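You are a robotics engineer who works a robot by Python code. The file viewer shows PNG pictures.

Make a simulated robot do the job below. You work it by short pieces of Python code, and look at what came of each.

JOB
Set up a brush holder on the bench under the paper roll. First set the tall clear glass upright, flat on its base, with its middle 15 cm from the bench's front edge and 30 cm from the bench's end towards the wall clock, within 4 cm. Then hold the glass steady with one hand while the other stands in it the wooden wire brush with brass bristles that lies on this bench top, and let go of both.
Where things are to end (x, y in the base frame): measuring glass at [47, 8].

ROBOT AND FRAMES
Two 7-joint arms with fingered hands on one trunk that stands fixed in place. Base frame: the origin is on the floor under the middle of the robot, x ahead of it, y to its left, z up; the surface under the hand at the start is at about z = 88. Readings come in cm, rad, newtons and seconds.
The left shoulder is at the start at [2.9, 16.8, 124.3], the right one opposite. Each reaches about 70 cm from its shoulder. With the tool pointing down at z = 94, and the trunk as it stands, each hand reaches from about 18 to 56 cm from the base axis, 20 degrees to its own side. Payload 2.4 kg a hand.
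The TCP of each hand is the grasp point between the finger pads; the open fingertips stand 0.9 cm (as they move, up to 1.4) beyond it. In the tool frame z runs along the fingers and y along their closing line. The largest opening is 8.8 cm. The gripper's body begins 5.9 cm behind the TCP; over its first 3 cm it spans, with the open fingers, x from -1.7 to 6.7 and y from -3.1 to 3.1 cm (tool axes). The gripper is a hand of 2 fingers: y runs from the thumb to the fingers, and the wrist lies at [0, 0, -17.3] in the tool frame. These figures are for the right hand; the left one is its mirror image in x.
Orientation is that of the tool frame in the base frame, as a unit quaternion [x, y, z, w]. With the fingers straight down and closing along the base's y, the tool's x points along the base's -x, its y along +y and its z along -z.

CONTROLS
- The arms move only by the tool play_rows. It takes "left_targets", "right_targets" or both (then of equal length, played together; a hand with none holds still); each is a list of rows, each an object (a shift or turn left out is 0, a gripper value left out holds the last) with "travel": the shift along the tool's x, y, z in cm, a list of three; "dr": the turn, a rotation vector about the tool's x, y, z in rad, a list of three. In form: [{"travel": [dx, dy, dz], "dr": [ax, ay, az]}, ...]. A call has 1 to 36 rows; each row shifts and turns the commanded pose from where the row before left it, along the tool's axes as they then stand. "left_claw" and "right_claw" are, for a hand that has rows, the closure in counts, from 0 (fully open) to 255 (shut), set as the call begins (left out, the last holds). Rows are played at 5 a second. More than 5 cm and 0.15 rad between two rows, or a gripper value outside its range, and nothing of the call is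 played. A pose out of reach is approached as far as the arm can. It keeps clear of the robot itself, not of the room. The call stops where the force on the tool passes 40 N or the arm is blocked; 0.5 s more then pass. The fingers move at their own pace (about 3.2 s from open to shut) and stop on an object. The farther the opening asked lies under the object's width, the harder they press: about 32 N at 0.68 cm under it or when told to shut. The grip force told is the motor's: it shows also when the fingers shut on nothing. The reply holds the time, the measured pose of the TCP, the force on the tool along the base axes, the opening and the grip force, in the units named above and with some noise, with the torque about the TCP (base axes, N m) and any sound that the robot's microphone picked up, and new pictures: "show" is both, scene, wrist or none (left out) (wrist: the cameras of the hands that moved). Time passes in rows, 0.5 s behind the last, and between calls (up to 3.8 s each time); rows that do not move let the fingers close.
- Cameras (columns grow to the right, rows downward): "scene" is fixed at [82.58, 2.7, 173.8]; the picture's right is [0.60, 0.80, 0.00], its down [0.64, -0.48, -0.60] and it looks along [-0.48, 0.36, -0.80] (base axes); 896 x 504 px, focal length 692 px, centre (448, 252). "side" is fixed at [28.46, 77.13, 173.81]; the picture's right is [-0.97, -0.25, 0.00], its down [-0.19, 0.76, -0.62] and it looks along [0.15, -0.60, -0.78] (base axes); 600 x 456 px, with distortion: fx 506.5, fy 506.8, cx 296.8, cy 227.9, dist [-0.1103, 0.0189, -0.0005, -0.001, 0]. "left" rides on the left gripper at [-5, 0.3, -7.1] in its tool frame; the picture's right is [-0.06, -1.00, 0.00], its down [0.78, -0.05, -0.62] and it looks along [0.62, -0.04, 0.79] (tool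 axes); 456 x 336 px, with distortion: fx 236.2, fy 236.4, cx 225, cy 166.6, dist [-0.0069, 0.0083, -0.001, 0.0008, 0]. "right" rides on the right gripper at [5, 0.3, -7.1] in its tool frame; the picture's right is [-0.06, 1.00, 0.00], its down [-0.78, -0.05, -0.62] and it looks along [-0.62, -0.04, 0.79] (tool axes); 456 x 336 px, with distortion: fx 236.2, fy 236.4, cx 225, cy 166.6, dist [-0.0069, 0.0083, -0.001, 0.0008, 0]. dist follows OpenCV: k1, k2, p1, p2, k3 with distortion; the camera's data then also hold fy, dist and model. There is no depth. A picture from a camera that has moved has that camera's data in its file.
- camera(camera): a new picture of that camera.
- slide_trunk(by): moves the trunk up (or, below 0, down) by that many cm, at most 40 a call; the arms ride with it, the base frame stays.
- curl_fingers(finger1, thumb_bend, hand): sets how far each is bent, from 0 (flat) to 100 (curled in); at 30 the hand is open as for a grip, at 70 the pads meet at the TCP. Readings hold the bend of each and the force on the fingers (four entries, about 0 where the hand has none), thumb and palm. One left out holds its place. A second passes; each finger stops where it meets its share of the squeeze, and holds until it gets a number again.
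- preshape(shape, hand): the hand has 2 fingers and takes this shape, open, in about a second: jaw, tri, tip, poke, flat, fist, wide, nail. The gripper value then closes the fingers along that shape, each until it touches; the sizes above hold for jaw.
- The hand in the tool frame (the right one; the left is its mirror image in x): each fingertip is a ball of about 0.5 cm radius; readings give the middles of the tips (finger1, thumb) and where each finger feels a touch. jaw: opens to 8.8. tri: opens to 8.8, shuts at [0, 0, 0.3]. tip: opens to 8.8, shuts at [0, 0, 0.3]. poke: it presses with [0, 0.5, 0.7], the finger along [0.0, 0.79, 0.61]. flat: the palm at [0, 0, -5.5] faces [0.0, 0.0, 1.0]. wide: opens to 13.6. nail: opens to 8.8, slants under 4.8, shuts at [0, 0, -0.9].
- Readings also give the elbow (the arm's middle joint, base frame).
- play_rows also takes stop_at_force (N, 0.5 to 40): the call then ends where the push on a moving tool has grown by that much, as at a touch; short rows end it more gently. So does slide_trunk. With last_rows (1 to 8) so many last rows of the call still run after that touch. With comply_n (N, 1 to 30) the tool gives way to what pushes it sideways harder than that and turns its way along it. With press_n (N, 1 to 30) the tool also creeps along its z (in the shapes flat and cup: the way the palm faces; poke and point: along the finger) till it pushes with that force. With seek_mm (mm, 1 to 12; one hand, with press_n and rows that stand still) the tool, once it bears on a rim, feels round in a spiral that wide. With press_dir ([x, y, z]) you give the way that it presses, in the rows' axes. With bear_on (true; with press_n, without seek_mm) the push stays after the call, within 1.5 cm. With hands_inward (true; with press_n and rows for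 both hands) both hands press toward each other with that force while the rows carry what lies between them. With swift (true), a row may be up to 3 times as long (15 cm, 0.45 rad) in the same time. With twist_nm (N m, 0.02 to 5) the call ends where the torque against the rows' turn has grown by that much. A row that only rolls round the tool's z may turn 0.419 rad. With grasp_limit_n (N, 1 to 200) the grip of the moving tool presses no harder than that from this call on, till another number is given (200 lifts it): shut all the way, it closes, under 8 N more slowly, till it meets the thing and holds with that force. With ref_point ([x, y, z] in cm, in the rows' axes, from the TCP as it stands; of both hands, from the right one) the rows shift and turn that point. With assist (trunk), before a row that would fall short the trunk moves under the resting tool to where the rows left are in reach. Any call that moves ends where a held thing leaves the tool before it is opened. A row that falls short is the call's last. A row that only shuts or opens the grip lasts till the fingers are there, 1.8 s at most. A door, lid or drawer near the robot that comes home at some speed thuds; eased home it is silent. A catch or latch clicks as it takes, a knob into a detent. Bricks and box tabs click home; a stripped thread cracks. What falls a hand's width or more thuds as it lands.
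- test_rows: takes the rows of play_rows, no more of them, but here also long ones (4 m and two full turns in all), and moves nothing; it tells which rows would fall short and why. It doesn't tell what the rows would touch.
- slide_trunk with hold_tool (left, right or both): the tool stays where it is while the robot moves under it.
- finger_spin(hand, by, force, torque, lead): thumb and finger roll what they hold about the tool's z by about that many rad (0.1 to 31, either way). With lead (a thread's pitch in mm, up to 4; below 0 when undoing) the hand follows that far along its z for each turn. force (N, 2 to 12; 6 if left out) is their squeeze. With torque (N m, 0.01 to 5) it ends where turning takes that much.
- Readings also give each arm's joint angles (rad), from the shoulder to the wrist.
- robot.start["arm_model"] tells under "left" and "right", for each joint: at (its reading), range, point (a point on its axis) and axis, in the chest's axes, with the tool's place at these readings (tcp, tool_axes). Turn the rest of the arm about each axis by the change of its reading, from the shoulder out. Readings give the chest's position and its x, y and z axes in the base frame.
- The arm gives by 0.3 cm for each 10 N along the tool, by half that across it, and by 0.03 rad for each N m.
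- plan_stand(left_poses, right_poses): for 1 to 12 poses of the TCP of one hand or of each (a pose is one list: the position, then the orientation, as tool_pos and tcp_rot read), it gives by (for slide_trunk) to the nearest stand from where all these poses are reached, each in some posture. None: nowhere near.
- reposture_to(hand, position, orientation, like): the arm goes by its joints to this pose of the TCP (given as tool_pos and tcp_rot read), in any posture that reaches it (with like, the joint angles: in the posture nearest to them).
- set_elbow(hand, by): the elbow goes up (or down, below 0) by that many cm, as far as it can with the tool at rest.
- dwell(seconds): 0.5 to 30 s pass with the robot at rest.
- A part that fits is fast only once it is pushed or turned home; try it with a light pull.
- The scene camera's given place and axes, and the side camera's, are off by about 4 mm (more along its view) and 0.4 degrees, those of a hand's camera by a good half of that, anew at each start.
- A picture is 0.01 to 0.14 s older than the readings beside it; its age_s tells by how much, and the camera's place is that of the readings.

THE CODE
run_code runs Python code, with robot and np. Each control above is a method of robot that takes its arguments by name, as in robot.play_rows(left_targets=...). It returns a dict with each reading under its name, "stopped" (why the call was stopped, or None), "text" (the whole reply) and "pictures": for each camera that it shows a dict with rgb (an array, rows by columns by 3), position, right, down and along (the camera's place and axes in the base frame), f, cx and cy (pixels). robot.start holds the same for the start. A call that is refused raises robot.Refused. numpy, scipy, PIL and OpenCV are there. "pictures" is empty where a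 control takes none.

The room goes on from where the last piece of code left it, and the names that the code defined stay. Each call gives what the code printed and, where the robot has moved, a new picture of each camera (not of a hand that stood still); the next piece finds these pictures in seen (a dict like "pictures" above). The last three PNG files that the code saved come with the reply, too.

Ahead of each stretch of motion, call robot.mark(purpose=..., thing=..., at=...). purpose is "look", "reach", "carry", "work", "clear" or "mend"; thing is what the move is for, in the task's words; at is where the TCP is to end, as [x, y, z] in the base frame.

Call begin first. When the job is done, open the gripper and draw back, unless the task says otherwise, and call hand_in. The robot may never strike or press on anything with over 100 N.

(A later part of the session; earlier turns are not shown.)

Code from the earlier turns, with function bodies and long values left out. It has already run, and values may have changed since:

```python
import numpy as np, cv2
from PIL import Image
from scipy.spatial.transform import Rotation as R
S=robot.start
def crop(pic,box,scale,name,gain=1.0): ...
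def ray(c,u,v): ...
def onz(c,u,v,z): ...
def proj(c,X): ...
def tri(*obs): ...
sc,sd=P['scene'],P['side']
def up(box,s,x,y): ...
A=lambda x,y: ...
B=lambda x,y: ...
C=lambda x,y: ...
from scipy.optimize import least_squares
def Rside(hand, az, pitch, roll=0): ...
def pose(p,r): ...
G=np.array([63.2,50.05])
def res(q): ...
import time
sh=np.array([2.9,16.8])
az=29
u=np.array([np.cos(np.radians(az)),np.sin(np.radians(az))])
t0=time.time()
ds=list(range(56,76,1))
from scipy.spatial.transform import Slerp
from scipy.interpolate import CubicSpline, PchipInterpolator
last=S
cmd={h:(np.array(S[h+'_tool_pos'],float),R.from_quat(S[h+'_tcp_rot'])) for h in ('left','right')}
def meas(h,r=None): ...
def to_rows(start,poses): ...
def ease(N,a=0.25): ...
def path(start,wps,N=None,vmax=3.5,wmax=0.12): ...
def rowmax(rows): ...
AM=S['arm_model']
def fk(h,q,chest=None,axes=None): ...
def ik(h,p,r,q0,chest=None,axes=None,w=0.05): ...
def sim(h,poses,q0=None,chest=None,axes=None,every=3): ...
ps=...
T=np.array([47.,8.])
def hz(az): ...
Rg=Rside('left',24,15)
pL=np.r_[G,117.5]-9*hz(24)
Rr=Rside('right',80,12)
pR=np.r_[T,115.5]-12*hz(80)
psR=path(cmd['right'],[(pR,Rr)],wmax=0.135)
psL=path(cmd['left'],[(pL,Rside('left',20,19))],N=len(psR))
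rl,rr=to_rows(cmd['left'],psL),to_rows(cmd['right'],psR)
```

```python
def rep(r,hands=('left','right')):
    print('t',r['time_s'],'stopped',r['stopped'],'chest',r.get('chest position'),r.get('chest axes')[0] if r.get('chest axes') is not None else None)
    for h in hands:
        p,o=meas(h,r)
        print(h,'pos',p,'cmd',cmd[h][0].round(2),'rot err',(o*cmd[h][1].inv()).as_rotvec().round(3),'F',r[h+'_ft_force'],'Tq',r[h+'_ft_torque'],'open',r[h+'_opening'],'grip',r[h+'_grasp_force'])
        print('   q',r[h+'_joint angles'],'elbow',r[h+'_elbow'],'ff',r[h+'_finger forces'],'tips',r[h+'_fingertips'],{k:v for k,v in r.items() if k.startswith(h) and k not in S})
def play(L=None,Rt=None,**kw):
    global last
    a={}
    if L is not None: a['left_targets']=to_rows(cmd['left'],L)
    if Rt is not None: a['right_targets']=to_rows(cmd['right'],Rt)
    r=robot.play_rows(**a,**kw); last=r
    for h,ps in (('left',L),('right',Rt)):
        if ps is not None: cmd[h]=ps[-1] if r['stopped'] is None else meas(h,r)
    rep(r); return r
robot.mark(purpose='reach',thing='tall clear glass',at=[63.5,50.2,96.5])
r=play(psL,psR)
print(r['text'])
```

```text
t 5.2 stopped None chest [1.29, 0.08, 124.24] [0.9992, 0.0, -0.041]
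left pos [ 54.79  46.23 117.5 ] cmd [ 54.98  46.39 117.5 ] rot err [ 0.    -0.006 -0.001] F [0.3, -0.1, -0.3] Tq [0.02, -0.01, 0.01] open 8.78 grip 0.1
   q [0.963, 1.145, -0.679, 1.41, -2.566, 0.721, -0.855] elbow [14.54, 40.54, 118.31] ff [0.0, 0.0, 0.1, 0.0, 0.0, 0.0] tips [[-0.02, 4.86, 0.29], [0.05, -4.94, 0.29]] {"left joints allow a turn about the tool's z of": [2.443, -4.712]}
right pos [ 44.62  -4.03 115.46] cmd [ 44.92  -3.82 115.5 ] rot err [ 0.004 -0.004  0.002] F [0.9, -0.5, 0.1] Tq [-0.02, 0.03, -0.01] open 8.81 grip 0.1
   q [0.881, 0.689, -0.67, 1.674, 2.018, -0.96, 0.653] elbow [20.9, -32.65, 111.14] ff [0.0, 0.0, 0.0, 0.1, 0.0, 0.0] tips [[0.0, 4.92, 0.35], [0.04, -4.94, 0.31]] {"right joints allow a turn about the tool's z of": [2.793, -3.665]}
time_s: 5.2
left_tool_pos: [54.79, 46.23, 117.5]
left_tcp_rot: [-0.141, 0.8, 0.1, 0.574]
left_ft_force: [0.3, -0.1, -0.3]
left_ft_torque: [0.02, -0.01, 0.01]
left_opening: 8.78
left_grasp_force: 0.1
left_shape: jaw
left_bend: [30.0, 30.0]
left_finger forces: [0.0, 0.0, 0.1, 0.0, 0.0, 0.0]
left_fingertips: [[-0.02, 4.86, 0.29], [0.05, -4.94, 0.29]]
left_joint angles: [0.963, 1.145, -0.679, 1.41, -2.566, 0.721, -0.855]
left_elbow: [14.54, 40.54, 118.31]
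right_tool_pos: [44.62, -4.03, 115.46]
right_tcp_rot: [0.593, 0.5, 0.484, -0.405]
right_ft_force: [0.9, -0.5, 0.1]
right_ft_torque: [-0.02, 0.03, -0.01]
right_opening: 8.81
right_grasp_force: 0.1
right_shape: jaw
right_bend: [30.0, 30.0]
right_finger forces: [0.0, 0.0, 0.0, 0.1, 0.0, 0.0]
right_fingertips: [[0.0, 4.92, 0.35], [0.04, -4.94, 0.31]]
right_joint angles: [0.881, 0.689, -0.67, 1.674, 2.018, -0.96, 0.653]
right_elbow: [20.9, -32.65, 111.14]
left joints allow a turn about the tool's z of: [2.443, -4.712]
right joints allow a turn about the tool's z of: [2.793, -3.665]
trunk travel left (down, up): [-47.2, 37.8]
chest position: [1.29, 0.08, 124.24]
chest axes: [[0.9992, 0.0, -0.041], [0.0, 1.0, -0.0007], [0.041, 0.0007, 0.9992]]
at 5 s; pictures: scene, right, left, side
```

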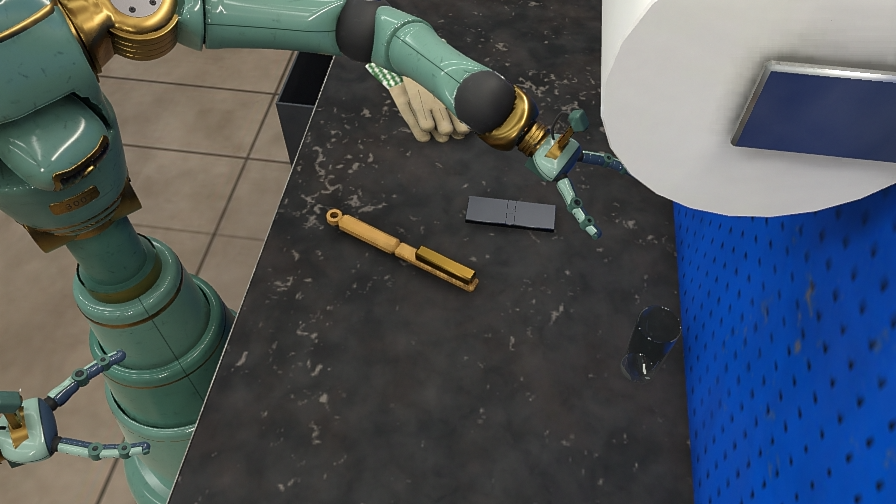

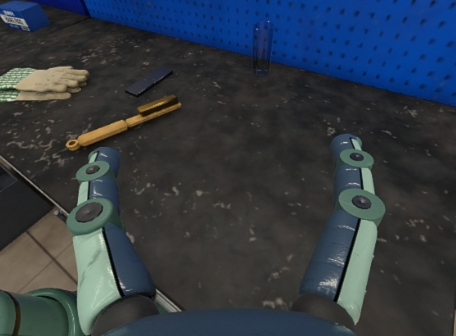

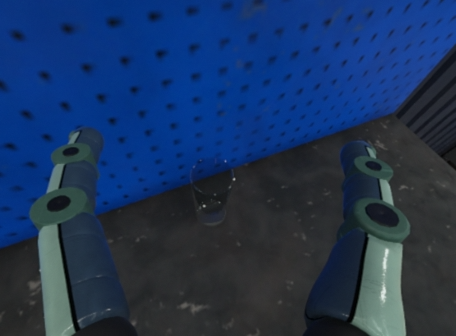

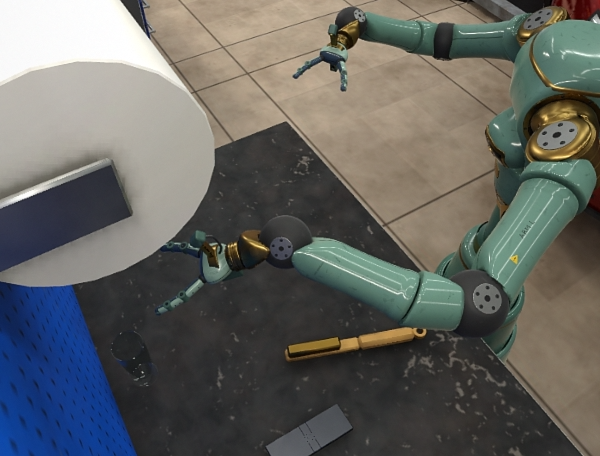

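```python
P1=dict(seen)
def overlay(c,box,s,name,curves,gain=1.8):
    x0,y0,x1,y1=box
    im=np.clip(np.asarray(c['rgb'])[y0:y1,x0:x1].astype(float)*gain,0,255).astype(np.uint8)
    im=cv2.resize(im,None,fx=s,fy=s,interpolation=cv2.INTER_CUBIC)
    for X in curves:
        for p in proj(c,X):
            cv2.circle(im,(int(round((p[0]-x0+.5)*s-.5)),int(round((p[1]-y0+.5)*s-.5))),2,(255,60,60),-1)
    Image.fromarray(im).save(name)
def circ(c,z,r,n=24):
    a=np.linspace(0,2*np.pi,n,endpoint=False); return np.c_[c[0]+r*np.cos(a),c[1]+r*np.sin(a),np.full(n,z)]
cv=[circ(G,99.9,2.6),circ(G,88.1,2.35)]
overlay(P1['left'],(170,145,260,240),9,'a.png',cv,2.2)
overlay(P1['right'],(230,5,295,90),10,'b.png',cv,2.2)
crop(P1['right'],(55,80,195,160),7,'c.png',1.4)
```

```text
at 5 s; pictures: a.png, b.png, c.png
```

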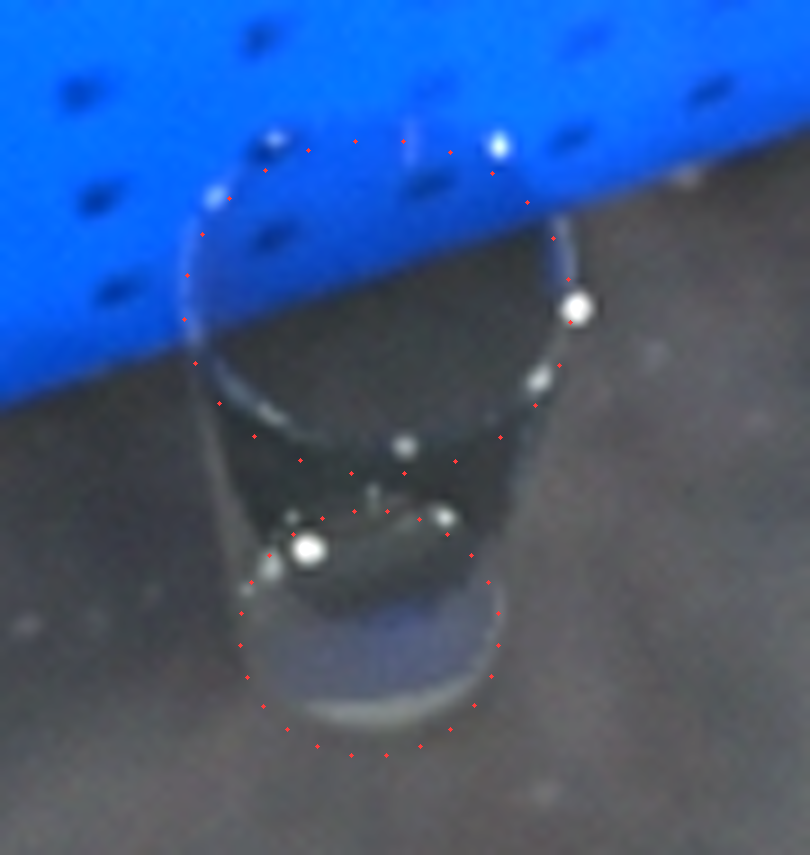

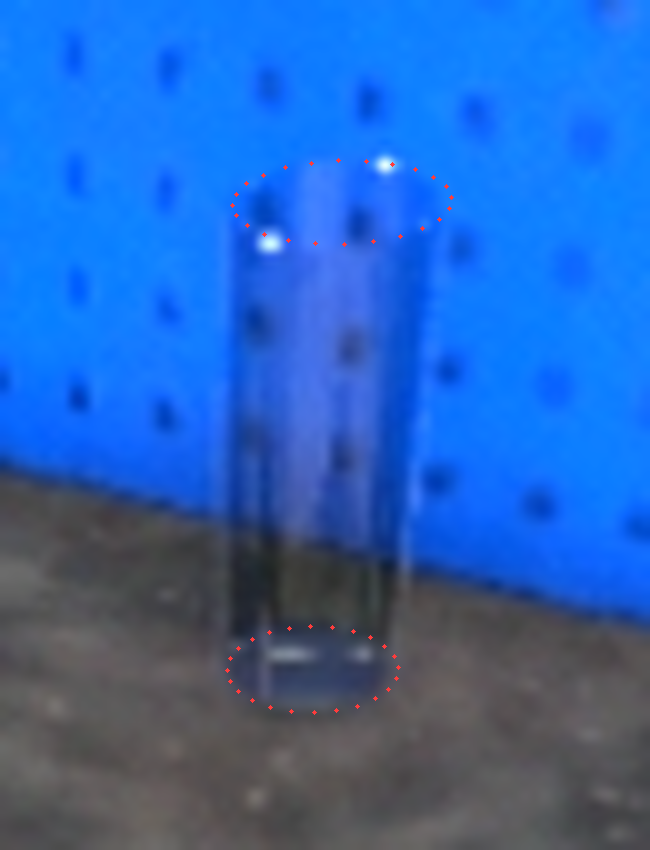

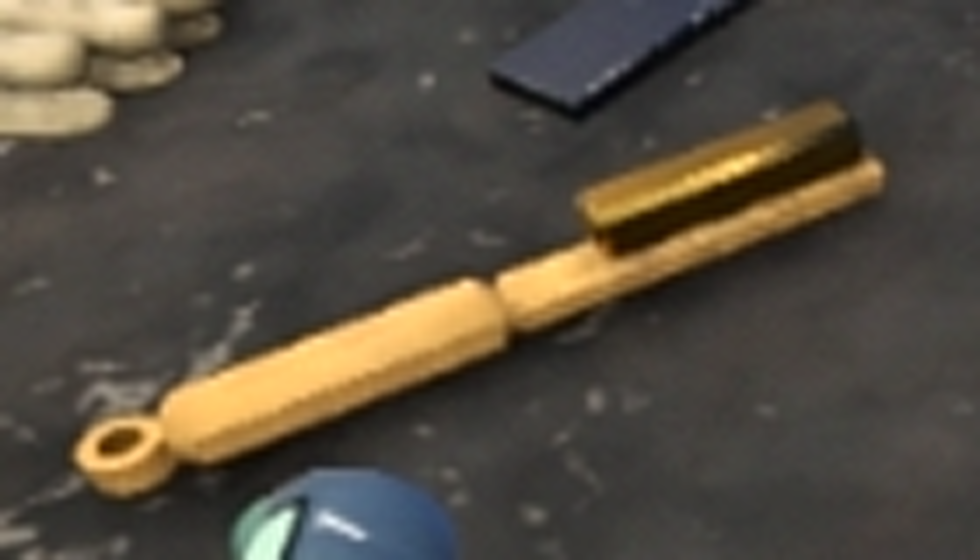

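```python
G=np.array([63.4,50.13])
robot.mark(purpose='reach',thing='tall clear glass',at=[63.7,50.3,96.5])
r=robot.slide_trunk(by=-20); last=r
for h in cmd: cmd[h]=(cmd[h][0]+[0,0,-20],cmd[h][1])
rep(r); print(r['chest axes'],r['trunk travel left (down, up)'])
```

```text
t 8.3 stopped None chest [3.68, 0.09, 104.39] [0.9908, -0.0001, -0.1354]
left pos [54.77 46.17 97.68] cmd [54.98 46.39 97.5 ] rot err [-0.002 -0.003  0.   ] F [0.1, -0.4, -0.6] Tq [-0.01, -0.01, -0.02] open 8.78 grip 0.1
   q [0.883, 1.194, -0.494, 1.532, -2.567, 0.768, -0.853] elbow [14.55, 41.25, 97.39] ff [0.0, 0.1, 0.0, 0.0, 0.0, 0.0] tips [[-0.02, 4.86, 0.29], [0.05, -4.94, 0.29]] {}
right pos [44.77 -3.95 95.55] cmd [44.92 -3.82 95.5 ] rot err [-0.001 -0.001  0.   ] F [-0.5, 0.6, 0.8] Tq [0.0, -0.01, -0.01] open 8.81 grip 0.1
   q [0.805, 0.59, -0.421, 1.803, 1.815, -1.1, 0.791] elbow [21.58, -30.67, 87.35] ff [0.0, 0.1, 0.0, 0.0, 0.0, 0.1] tips [[0.0, 4.92, 0.35], [0.04, -4.94, 0.31]] {}
[[0.9908, -0.0001, -0.1354], [0.0, 1.0, -0.0008], [0.1354, 0.0008, 0.9908]] [-27.2, 57.8]
at 8 s; pictures: scene, right, left, side
```

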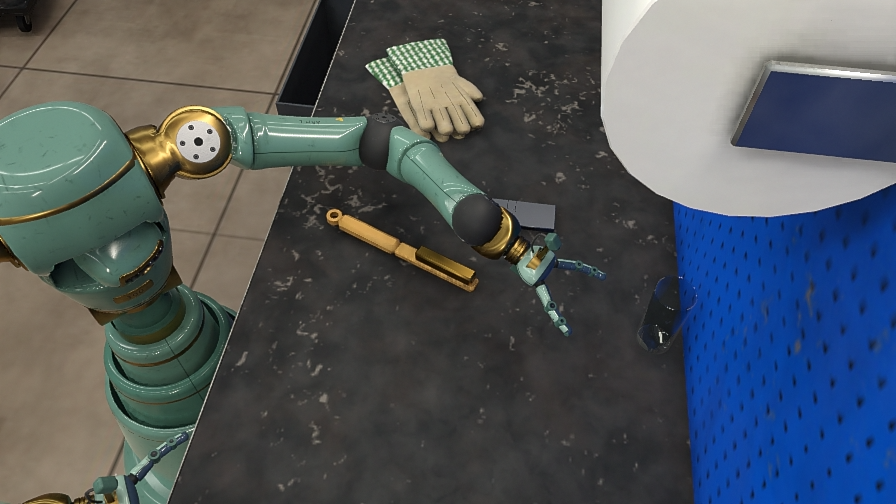

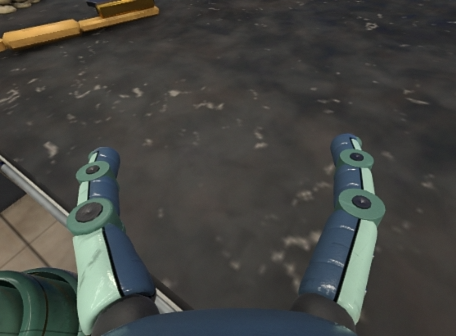

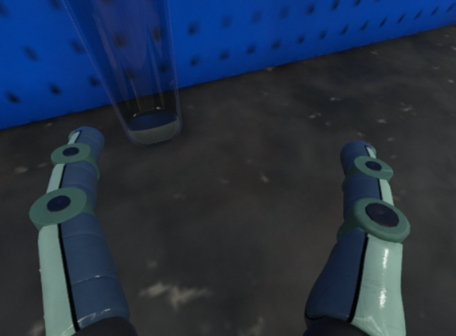

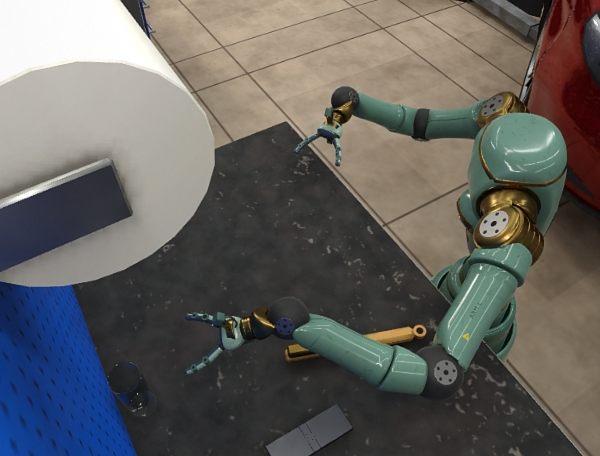

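```python
P2=dict(seen)
P2b={k:robot.camera(camera=k)['pictures'][k] for k in ('scene','side','left')}
crop(P2b['scene'],(620,262,720,367),8,'a.png',2.2)
crop(P2b['side'],(90,345,180,435),9,'b.png',2.2)
crop(P2b['left'],(40,0,220,160),5,'c.png',2.2)
for k in P2b: print(k,np.abs(cv2.GaussianBlur(P2b[k]['rgb'].astype(float)-P2[k]['rgb'],(0,0),1.5)).max())
print(r['text'])
```

```text
scene 1.723530023917929
side 1.5421181696133759
left 6.1472386688585505
time_s: 8.3
left_tool_pos: [54.77, 46.17, 97.68]
left_tcp_rot: [-0.142, 0.801, 0.1, 0.573]
left_ft_force: [0.1, -0.4, -0.6]
left_ft_torque: [-0.01, -0.01, -0.02]
left_opening: 8.78
left_grasp_force: 0.1
left_shape: jaw
left_bend: [30.0, 30.0]
left_finger forces: [0.0, 0.1, 0.0, 0.0, 0.0, 0.0]
left_fingertips: [[-0.02, 4.86, 0.29], [0.05, -4.94, 0.29]]
left_joint angles: [0.883, 1.194, -0.494, 1.532, -2.567, 0.768, -0.853]
left_elbow: [14.55, 41.25, 97.39]
right_tool_pos: [44.77, -3.95, 95.55]
right_tcp_rot: [0.595, 0.5, 0.482, -0.404]
right_ft_force: [-0.5, 0.6, 0.8]
right_ft_torque: [0.0, -0.01, -0.01]
right_opening: 8.81
right_grasp_force: 0.1
right_shape: jaw
right_bend: [30.0, 30.0]
right_finger forces: [0.0, 0.1, 0.0, 0.0, 0.0, 0.1]
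right_fingertips: [[0.0, 4.92, 0.35], [0.04, -4.94, 0.31]]
right_joint angles: [0.805, 0.59, -0.421, 1.803, 1.815, -1.1, 0.791]
right_elbow: [21.58, -30.67, 87.35]
trunk travel left (down, up): [-27.2, 57.8]
chest position: [3.68, 0.09, 104.39]
chest axes: [[0.9908, -0.0001, -0.1354], [0.0, 1.0, -0.0008], [0.1354, 0.0008, 0.9908]]
at 8 s; pictures: a.png, b.png, c.png
```

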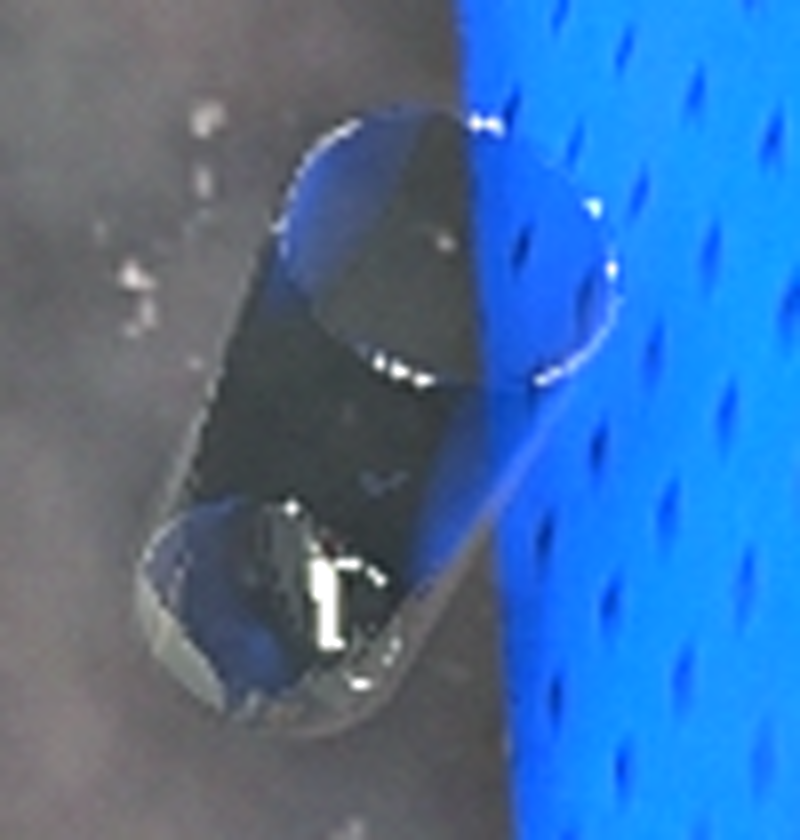

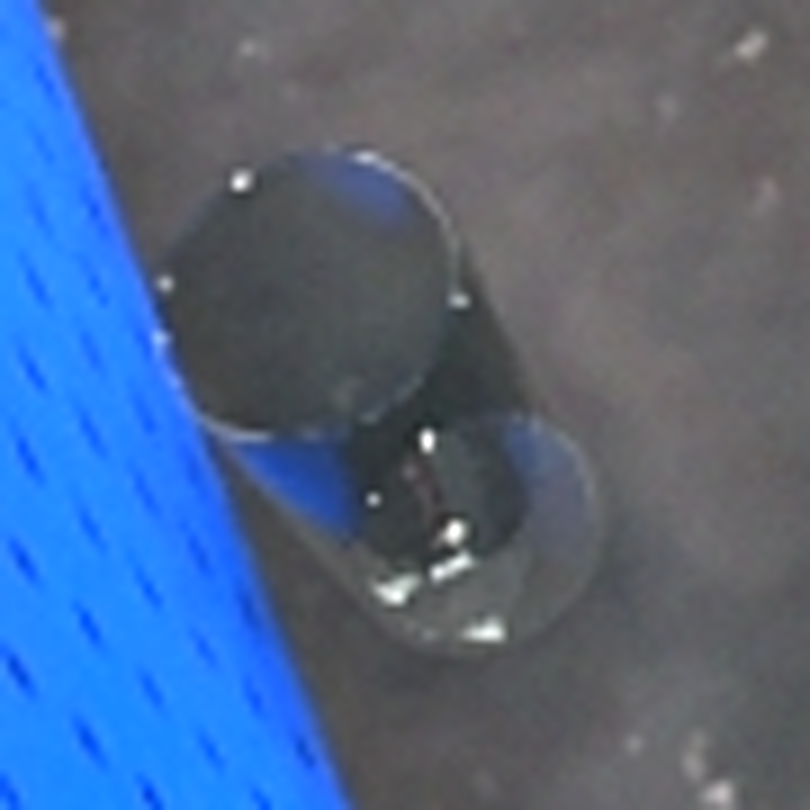

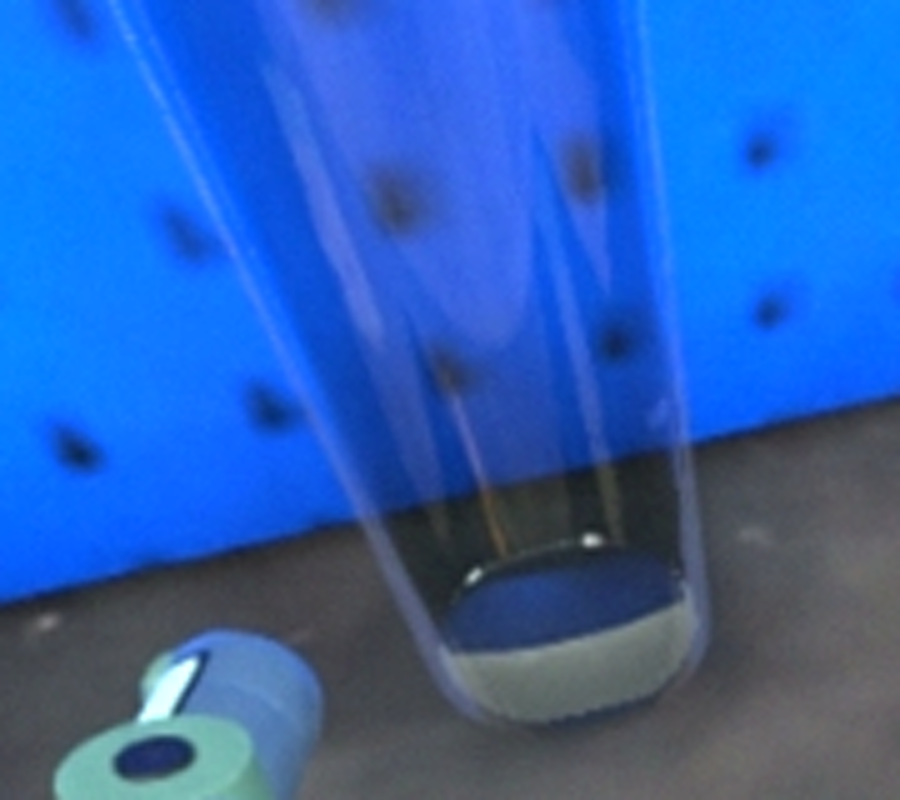

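```python
def fitc(c,box,s,pts,z):
    X=np.array([onz(c,*up(box,s,*p),z) for p in pts])[:,:2]
    sol=np.linalg.lstsq(np.c_[2*X,np.ones(len(X))],(X**2).sum(1),rcond=None)[0]
    return sol[:2],np.sqrt(sol[2]+sol[0]**2+sol[1]**2)
print(fitc(sc,(620,262),8,[(355,125),(305,160),(278,228),(485,123),(594,208),(612,268),(600,335),(545,380),(422,379),(385,362)],99.9))
print(fitc(sd,(90,345),9,[(240,181),(166,284),(160,338),(200,418),(260,437),(400,400),(459,299),(440,220),(365,157)],99.9))
# left camera: silhouette tangents + base front
c=P2b['left']
sil=[(108,0),(200,190),(290,380),(365,540),(420,660),(648,0),(670,220),(692,440),(710,620)]
def res(q):
    out=[]
    for p in sil:
        o,r_=ray(c,*up((40,0),5,*p)); s=((q[:2]-o[:2])@r_[:2])/(r_[:2]@r_[:2]); X=o+s*r_
        out.append(np.linalg.norm(X[:2]-q[:2])-(q[2]+(q[3]-q[2])*(X[2]-88)/12))
    for p in [(490,727),(560,735),(640,715),(690,680)]:
        out.append(np.linalg.norm(onz(c,*up((40,0),5,*p),88.1)[:2]-q[:2])-q[2])
    return out
s=least_squares(res,[62,54,2.4,2.6]);print(s.x,s.fun)
shL=fk('left',last['left_joint angles'])[2][1];print('shoulder',shL, 'fk',fk('left',last['left_joint angles'])[0])
G=s.x[:2].copy()
print(np.linalg.norm(G-shL[:2]),np.degrees(np.arctan2(*(G-shL[:2])[::-1])),'to pegboard',(122-G.sum())/2**.5)
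print('pegboard foot',[onz(c,*up((40,0),5,*p),88)[:2].sum() for p in [(0,603),(340,523),(700,442),(899,398)]])
```

```text
(array([61.109, 54.975]), np.float64(2.6155679206356854))
(array([61.444, 55.288]), np.float64(2.585166132419408))
[62.048 55.529  2.619  2.82 ] [-0.012 -0.019 -0.012  0.004  0.038  0.029  0.011 -0.014 -0.043  0.023
 -0.029 -0.018  0.042]
shoulder [  5.293  16.66  104.217] fk [54.481 46.045 98.095]
68.78940155272134 34.4058182982483 to pegboard 3.1272339369205118
pegboard foot [np.float64(123.4949698269511), np.float64(123.57123910901552), np.float64(123.47927926286118), np.float64(123.38800915958677)]
at 8 s; pictures: none, as the robot has not moved
```

```python
G=np.array([61.5,55.15])
Rg=Rside('left',36,15)
ps=path(cmd['left'],[(np.r_[G,97.0]-6.5*hz(36),Rside('left',32,17)),(np.r_[G,96.7]-3*hz(36),Rside('left',35,15.5)),(np.r_[G,96.5]+0.5*hz(36),Rg)],vmax=1.6)
rows=to_rows(cmd['left'],ps);print(rowmax(rows),robot.test_rows(left_targets=rows)['text'])
q=sim('left',ps,every=1)
for p,o in ps:
    tips=p+o.apply([[0,4.9,.3],[0,-4.9,.3]]); print((np.linalg.norm(tips[:,:2]-G,axis=1)-3.1).round(1),((122.2-tips[:,:2].sum(1))/2**.5-.5).round(1))
```

```text
(np.float64(1.57), np.float64(0.063), 10) every row is in reach
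left fingertips at the last pose, as now bent (base frame): [[59.2, 59.4, 96.5], [65.0, 51.4, 96.5]]
0 [55.  46.9 97.5] err 0.00 [ 0.9   1.17 -0.5   1.48 -2.58  0.75 -0.87] elb [15.3 41.  97.4] wr [ 39.7  41.  103. ]
1 [55.1 48.  97.4] err 0.00 [ 0.91  1.15 -0.5   1.44 -2.62  0.76 -0.85] elb [15.6 40.8 97.2] wr [ 40.   41.4 102.8]
2 [55.4 49.5 97.2] err 0.00 [ 0.93  1.12 -0.49  1.38 -2.69  0.77 -0.83] elb [16.3 40.4 96.9] wr [ 40.7  42.  102.5]
3 [55.9 50.9 97.1] err 0.00 [ 0.97  1.07 -0.5   1.3  -2.76  0.77 -0.81] elb [17.4 39.7 96.5] wr [ 41.7  42.5 102.2]
4 [56.9 52.  96.9] err 0.00 [ 1.02  1.01 -0.51  1.2  -2.81  0.75 -0.82] elb [18.8 38.9 96.4] wr [ 42.9  43.  101.9]
5 [58.2 52.8 96.8] err 0.00 [ 1.09  0.95 -0.53  1.08 -2.85  0.7  -0.85] elb [20.4 37.9 96.5] wr [ 44.4  43.5 101.5]
6 [59.5 53.7 96.7] err 0.00 [ 1.21  0.91 -0.64  0.92 -2.86  0.63 -0.82] elb [22.  37.1 97.7] wr [ 45.8  44.1 101.3]
7 [60.7 54.5 96.6] err 0.00 [ 1.3   0.84 -0.67  0.73 -2.85  0.54 -0.9 ] elb [23.9 35.6 98.6] wr [ 47.1  44.8 101.1]
8 [61.5 55.1 96.5] err 0.00 [ 1.38  0.77 -0.69  0.55 -2.83  0.46 -0.97] elb [25.5 34.3 99.8] wr [ 48.   45.4 101. ]
9 [61.9 55.4 96.5] err 0.00 [ 1.44  0.73 -0.7   0.41 -2.81  0.39 -1.03] elb [ 26.5  33.3 100.8] wr [ 48.4  45.6 101. ]
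[ 5.6 10.4] [11.6 15.6]
[5.4 9.2] [10.9 14.5]
[5.1 7.4] [ 9.9 13. ]
[4.7 5.7] [ 8.9 11.3]
[4.  4.3] [7.6 9.7]
[3.1 3.1] [6.2 8.1]
[2.2 2.3] [4.8 6.5]
[1.8 1.9] [3.3 4.9]
[1.8 1.8] [2.3 3.9]
[1.9 1.9] [1.9 3.4]
at 8 s; pictures: scene, side
```

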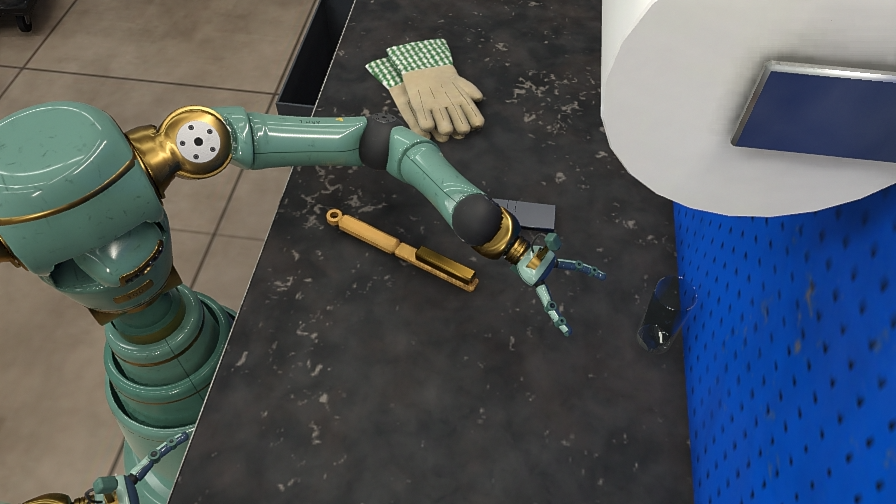

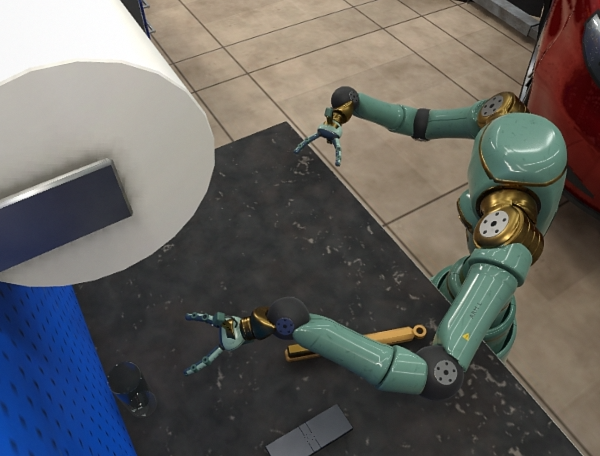

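```python
Rg=Rside('left',33,16)
ps=path(cmd['left'],[(np.r_[G,97.3]-6.5*hz(33),Rside('left',28,18)),(np.r_[G,97.0]-3*hz(33),Rside('left',31,17)),(np.r_[G,96.8]+0.6*hz(33),Rg)],vmax=1.6)
rows=to_rows(cmd['left'],ps);tt=robot.test_rows(left_targets=rows)['text'];print(tt)
if tt.startswith('every row'):
    robot.mark(purpose='reach',thing='tall clear glass',at=[float(v) for v in ps[-1][0]])
    r=play(ps)
```

```text
every row is in reach
left fingertips at the last pose, as now bent (base frame): [[59.5, 59.5, 96.8], [64.9, 51.2, 96.8]]
t 10.8 stopped None chest [3.69, 0.03, 104.33] [0.9907, -0.0001, -0.1361]
left pos [62.01 55.45 96.93] cmd [62.   55.48 96.8 ] rot err [ 0.001 -0.004 -0.003] F [-0.1, -0.3, 0.5] Tq [0.05, 0.03, -0.02] open 8.78 grip 0.0
   q [1.4, 0.771, -0.607, 0.527, -2.691, 0.452, -1.197] elbow [25.54, 34.44, 100.15] ff [0.0, 0.0, 0.0, 0.1, 0.1, 0.1] tips [[-0.02, 4.86, 0.29], [0.05, -4.94, 0.29]] {"left joints allow a turn about the tool's z of": [2.793, -4.363]}
right pos [44.81 -3.96 95.53] cmd [44.92 -3.82 95.5 ] rot err [-0.001 -0.001  0.003] F [-0.5, -0.9, -0.4] Tq [-0.01, 0.02, -0.01] open 8.81 grip 0.1
   q [0.805, 0.59, -0.421, 1.805, 1.815, -1.098, 0.792] elbow [21.58, -30.67, 87.35] ff [0.0, 0.0, 0.1, 0.1, 0.1, 0.0] tips [[0.0, 4.92, 0.35], [0.04, -4.94, 0.31]] {}
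at 11 s; pictures: scene, left, side
```

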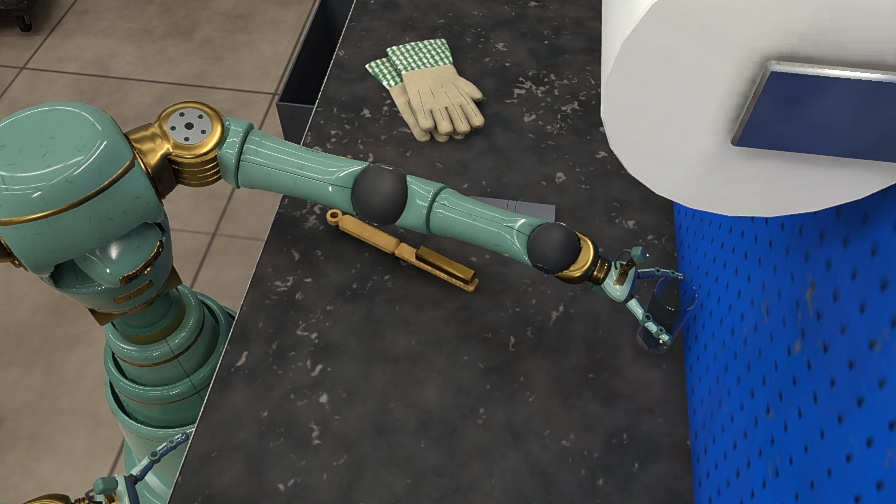

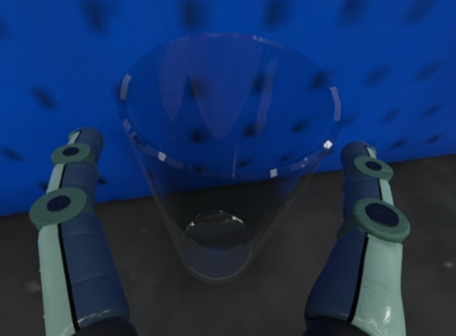

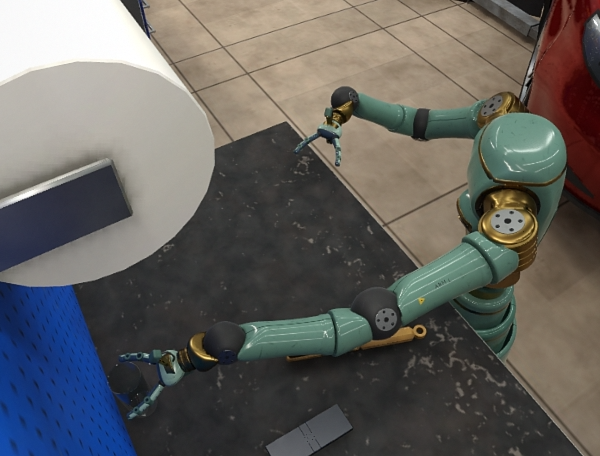

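```python
P3=dict(seen); c=P3['left']
overlay(c,(90,10,380,310),3,'a.png',[circ(G,99.9,2.7,48),circ(G,88.1,2.5)],1.8)
rimpts=[(118,90),(126,68),(160,45),(215,33),(265,38),(310,58),(335,85),(341,115),(330,146),(275,176),(235,180),(190,173),(150,152),(125,125)]
for z in (99.7,100,100.3):
    cc,rr_=fitc(c,(0,0),1,rimpts,z); p,o=meas('left'); print(z,cc,rr_,o.inv().apply(np.r_[cc,p[2]]-p))
for z in (88,88.4):
    print(z,fitc(c,(0,0),1,[(180,255),(187,272),(200,281),(217,284),(235,279),(248,267),(254,250)],z))
```

```text
99.7 [62.291 55.542] 3.187220193279299 [-0.078 -0.075  0.275]
100 [61.921 55.334] 2.9584723325183897 [ 0.038 -0.05  -0.132]
100.3 [61.552 55.125] 2.7297244717565716 [ 0.153 -0.024 -0.54 ]
88 (array([61.594, 55.139]), np.float64(2.528424722153545))
88.4 (array([61.482, 55.076]), np.float64(2.464736441999183))
at 11 s; pictures: a.png
```

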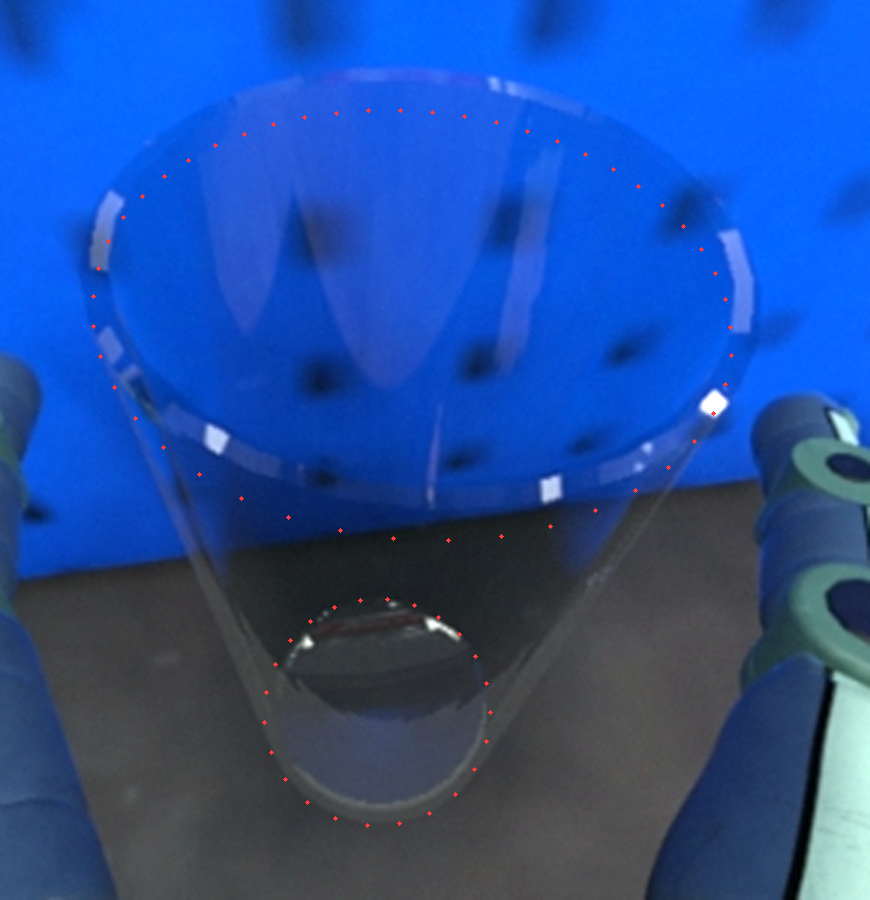

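```python
robot.mark(purpose='reach',thing='tall clear glass',at=[float(v) for v in cmd['left'][0]])
r=play([cmd['left']]*3,left_claw=255,grasp_limit_n=12)
print(r['text'])
```

```text
t 14.9 stopped None chest [3.68, 0.03, 104.33] [0.9907, -0.0001, -0.136]
left pos [61.98 55.25 96.88] cmd [62.   55.48 96.8 ] rot err [ 0.001 -0.004 -0.003] F [-0.1, 0.2, 0.5] Tq [0.03, 0.0, 0.0] open 3.99 grip 12.2
   q [1.384, 0.778, -0.604, 0.557, -2.705, 0.464, -1.173] elbow [25.6, 34.63, 99.57] ff [11.9, 0.0, 0.0, 0.0, 13.2, 0.0] tips [[0.06, 2.0, 0.37], [0.0, -3.5, 0.25]] {'left_mean force': [0.05, 0.02, -0.04], 'left_touch': [[0.02, 1.84, 0.21], [0.05, -3.18, -0.13]], "left joints allow a turn about the tool's z of": [2.967, -4.363]}
right pos [44.81 -3.95 95.52] cmd [44.92 -3.82 95.5 ] rot err [-0.001 -0.001  0.004] F [-0.2, -0.7, 0.2] Tq [0.01, -0.02, 0.02] open 8.81 grip 0.1
   q [0.805, 0.59, -0.421, 1.805, 1.815, -1.1, 0.792] elbow [21.58, -30.67, 87.35] ff [0.0, 0.0, 0.1, 0.0, 0.0, 0.1] tips [[0.0, 4.92, 0.35], [0.04, -4.94, 0.31]] {'right_mean force': [-0.09, 0.09, -0.02]}
time_s: 14.9
left_tool_pos: [61.98, 55.25, 96.88]
left_tcp_rot: [-0.226, 0.765, 0.17, 0.579]
left_ft_force: [-0.1, 0.2, 0.5]
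left_mean force: [0.05, 0.02, -0.04]
left_ft_torque: [0.03, 0.0, 0.0]
left_opening: 3.99
left_grasp_force: 12.2
left_shape: jaw
left_bend: [57.0, 46.0]
left_finger forces: [11.9, 0.0, 0.0, 0.0, 13.2, 0.0]
left_fingertips: [[0.06, 2.0, 0.37], [0.0, -3.5, 0.25]]
left_touch: [[0.02, 1.84, 0.21], [0.05, -3.18, -0.13]]
left_joint angles: [1.384, 0.778, -0.604, 0.557, -2.705, 0.464, -1.173]
left_elbow: [25.6, 34.63, 99.57]
right_tool_pos: [44.81, -3.95, 95.52]
right_tcp_rot: [0.594, 0.501, 0.481, -0.405]
right_ft_force: [-0.2, -0.7, 0.2]
right_mean force: [-0.09, 0.09, -0.02]
right_ft_torque: [0.01, -0.02, 0.02]
right_opening: 8.81
right_grasp_force: 0.1
right_shape: jaw
right_bend: [30.0, 30.0]
right_finger forces: [0.0, 0.0, 0.1, 0.0, 0.0, 0.1]
right_fingertips: [[0.0, 4.92, 0.35], [0.04, -4.94, 0.31]]
right_joint angles: [0.805, 0.59, -0.421, 1.805, 1.815, -1.1, 0.792]
right_elbow: [21.58, -30.67, 87.35]
left joints allow a turn about the tool's z of: [2.967, -4.363]
trunk travel left (down, up): [-27.2, 57.8]
chest position: [3.68, 0.03, 104.33]
chest axes: [[0.9907, -0.0001, -0.136], [0.0, 1.0, -0.0008], [0.136, 0.0008, 0.9907]]
at 15 s; pictures: scene, left, side
```

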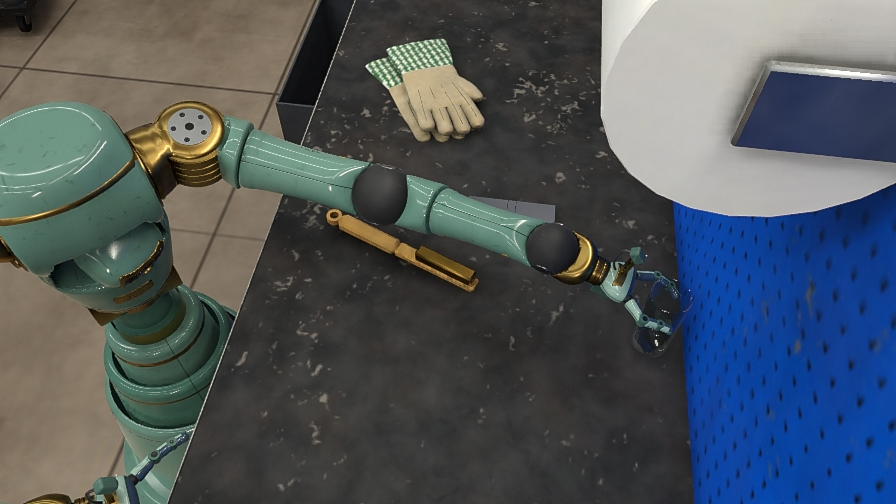

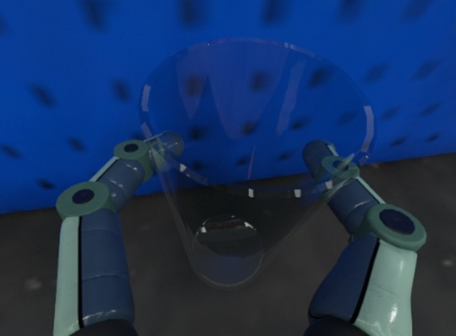

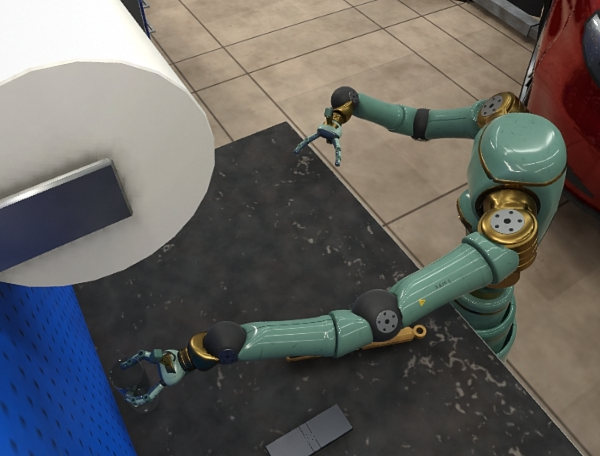

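```python
P4=dict(seen); c=P4['left']
rimpts=[(139,110),(146,80),(180,52),(235,38),(290,43),(335,63),(365,95),(376,130),(366,162),(335,187),(298,197),(250,197),(205,184),(165,160)]
cc,rr_=fitc(c,(0,0),1,rimpts,100.25);print(cc,rr_)
cb,rb=fitc(c,(0,0),1,[(190,258),(197,275),(210,284),(228,287),(246,282),(259,270),(264,254)],88.3);print(cb,rb)
overlay(c,(110,10,400,310),3,'a.png',[circ(cc,100.25,rr_,48),circ(cb,88.3,rb)],1.8)
p,o=meas('left'); gl_off=o.inv().apply(np.r_[cc,p[2]]-p); print(gl_off)
Rp=Rside('left',-55,16)
pp=np.r_[T,96.8]-Rp.apply(gl_off)
ps=path(cmd['left'],[(cmd['left'][0]-3*hz(45)+[0,0,4],Rside('left',28,16)),([52,32,104],Rside('left',-12,16)),(pp+[0,0.7,3.5],Rside('left',-53,16)),(pp+[0,0,1],Rp)])
rows=to_rows(cmd['left'],ps);print(rowmax(rows),robot.test_rows(left_targets=rows)['text'])
q=sim('left',ps,every=2)
```

```text
[61.376 54.172] 2.636643064435582
[61.654 54.298] 2.4497804276439683
[ 0.298 -0.578 -1.051]
(np.float64(4.39), np.float64(0.106), 20) every row is in reach
left fingertips at the last pose, as now bent (base frame): [[49.8, 8.1, 97.8], [45.3, 5.0, 97.8]]
0 [61.7 55.2 97.5] err 0.00 [ 1.41  0.77 -0.61  0.51 -2.65  0.45 -1.25] elb [ 25.6  34.3 100.5] wr [ 47.6  46.3 102.3]
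2 [ 60.2  53.7 100.3] err 0.00 [ 1.31  0.9  -0.59  0.84 -2.59  0.61 -1.2 ] elb [22.8 36.8 99.4] wr [ 45.6  45.7 105. ]
4 [ 57.9  50.2 103.2] err 0.00 [ 1.21  1.06 -0.57  1.16 -2.36  0.71 -1.26] elb [19.1 39.5 99.4] wr [ 42.2  44.7 108. ]
6 [ 55.3  44.2 104.2] err 0.00 [ 1.09  1.21 -0.55  1.46 -2.15  0.71 -1.28] elb [15.4 41.4 99.9] wr [ 38.8  42.1 109. ]
8 [ 53.1  36.7 104. ] err 0.00 [ 1.    1.31 -0.54  1.71 -2.02  0.66 -1.26] elb [ 13.2  42.3 100.5] wr [ 36.6  38.2 108.8]
10 [ 51.2  28.3 104.2] err 0.00 [ 1.    1.29 -0.55  1.91 -1.97  0.68 -1.25] elb [ 13.6  42.2 100.2] wr [ 35.3  33.2 109. ]
12 [ 49.7  19.9 104.9] err 0.00 [ 1.08  1.16 -0.59  2.02 -1.94  0.76 -1.28] elb [16.5 40.8 98.9] wr [ 35.1  27.9 109.7]
14 [ 48.6  12.7 104.3] err 0.00 [ 1.13  1.02 -0.65  2.05 -1.88  0.79 -1.37] elb [19.6 38.7 97.5] wr [ 35.9  23.6 109.1]
16 [ 48.1   8.8 101.6] err 0.00 [ 1.09  0.93 -0.7   2.   -1.76  0.74 -1.57] elb [20.9 37.2 95.8] wr [ 37.5  21.6 106.4]
18 [48.1  7.6 98.6] err 0.00 [ 1.03  0.9  -0.72  1.97 -1.68  0.69 -1.74] elb [20.8 36.6 94.4] wr [ 38.4  21.2 103.4]
19 [48.1  7.4 97.8] err 0.00 [ 1.01  0.89 -0.73  1.96 -1.67  0.68 -1.77] elb [20.7 36.5 94. ] wr [ 38.6  21.1 102.6]
at 15 s; pictures: scene, side, a.png
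```

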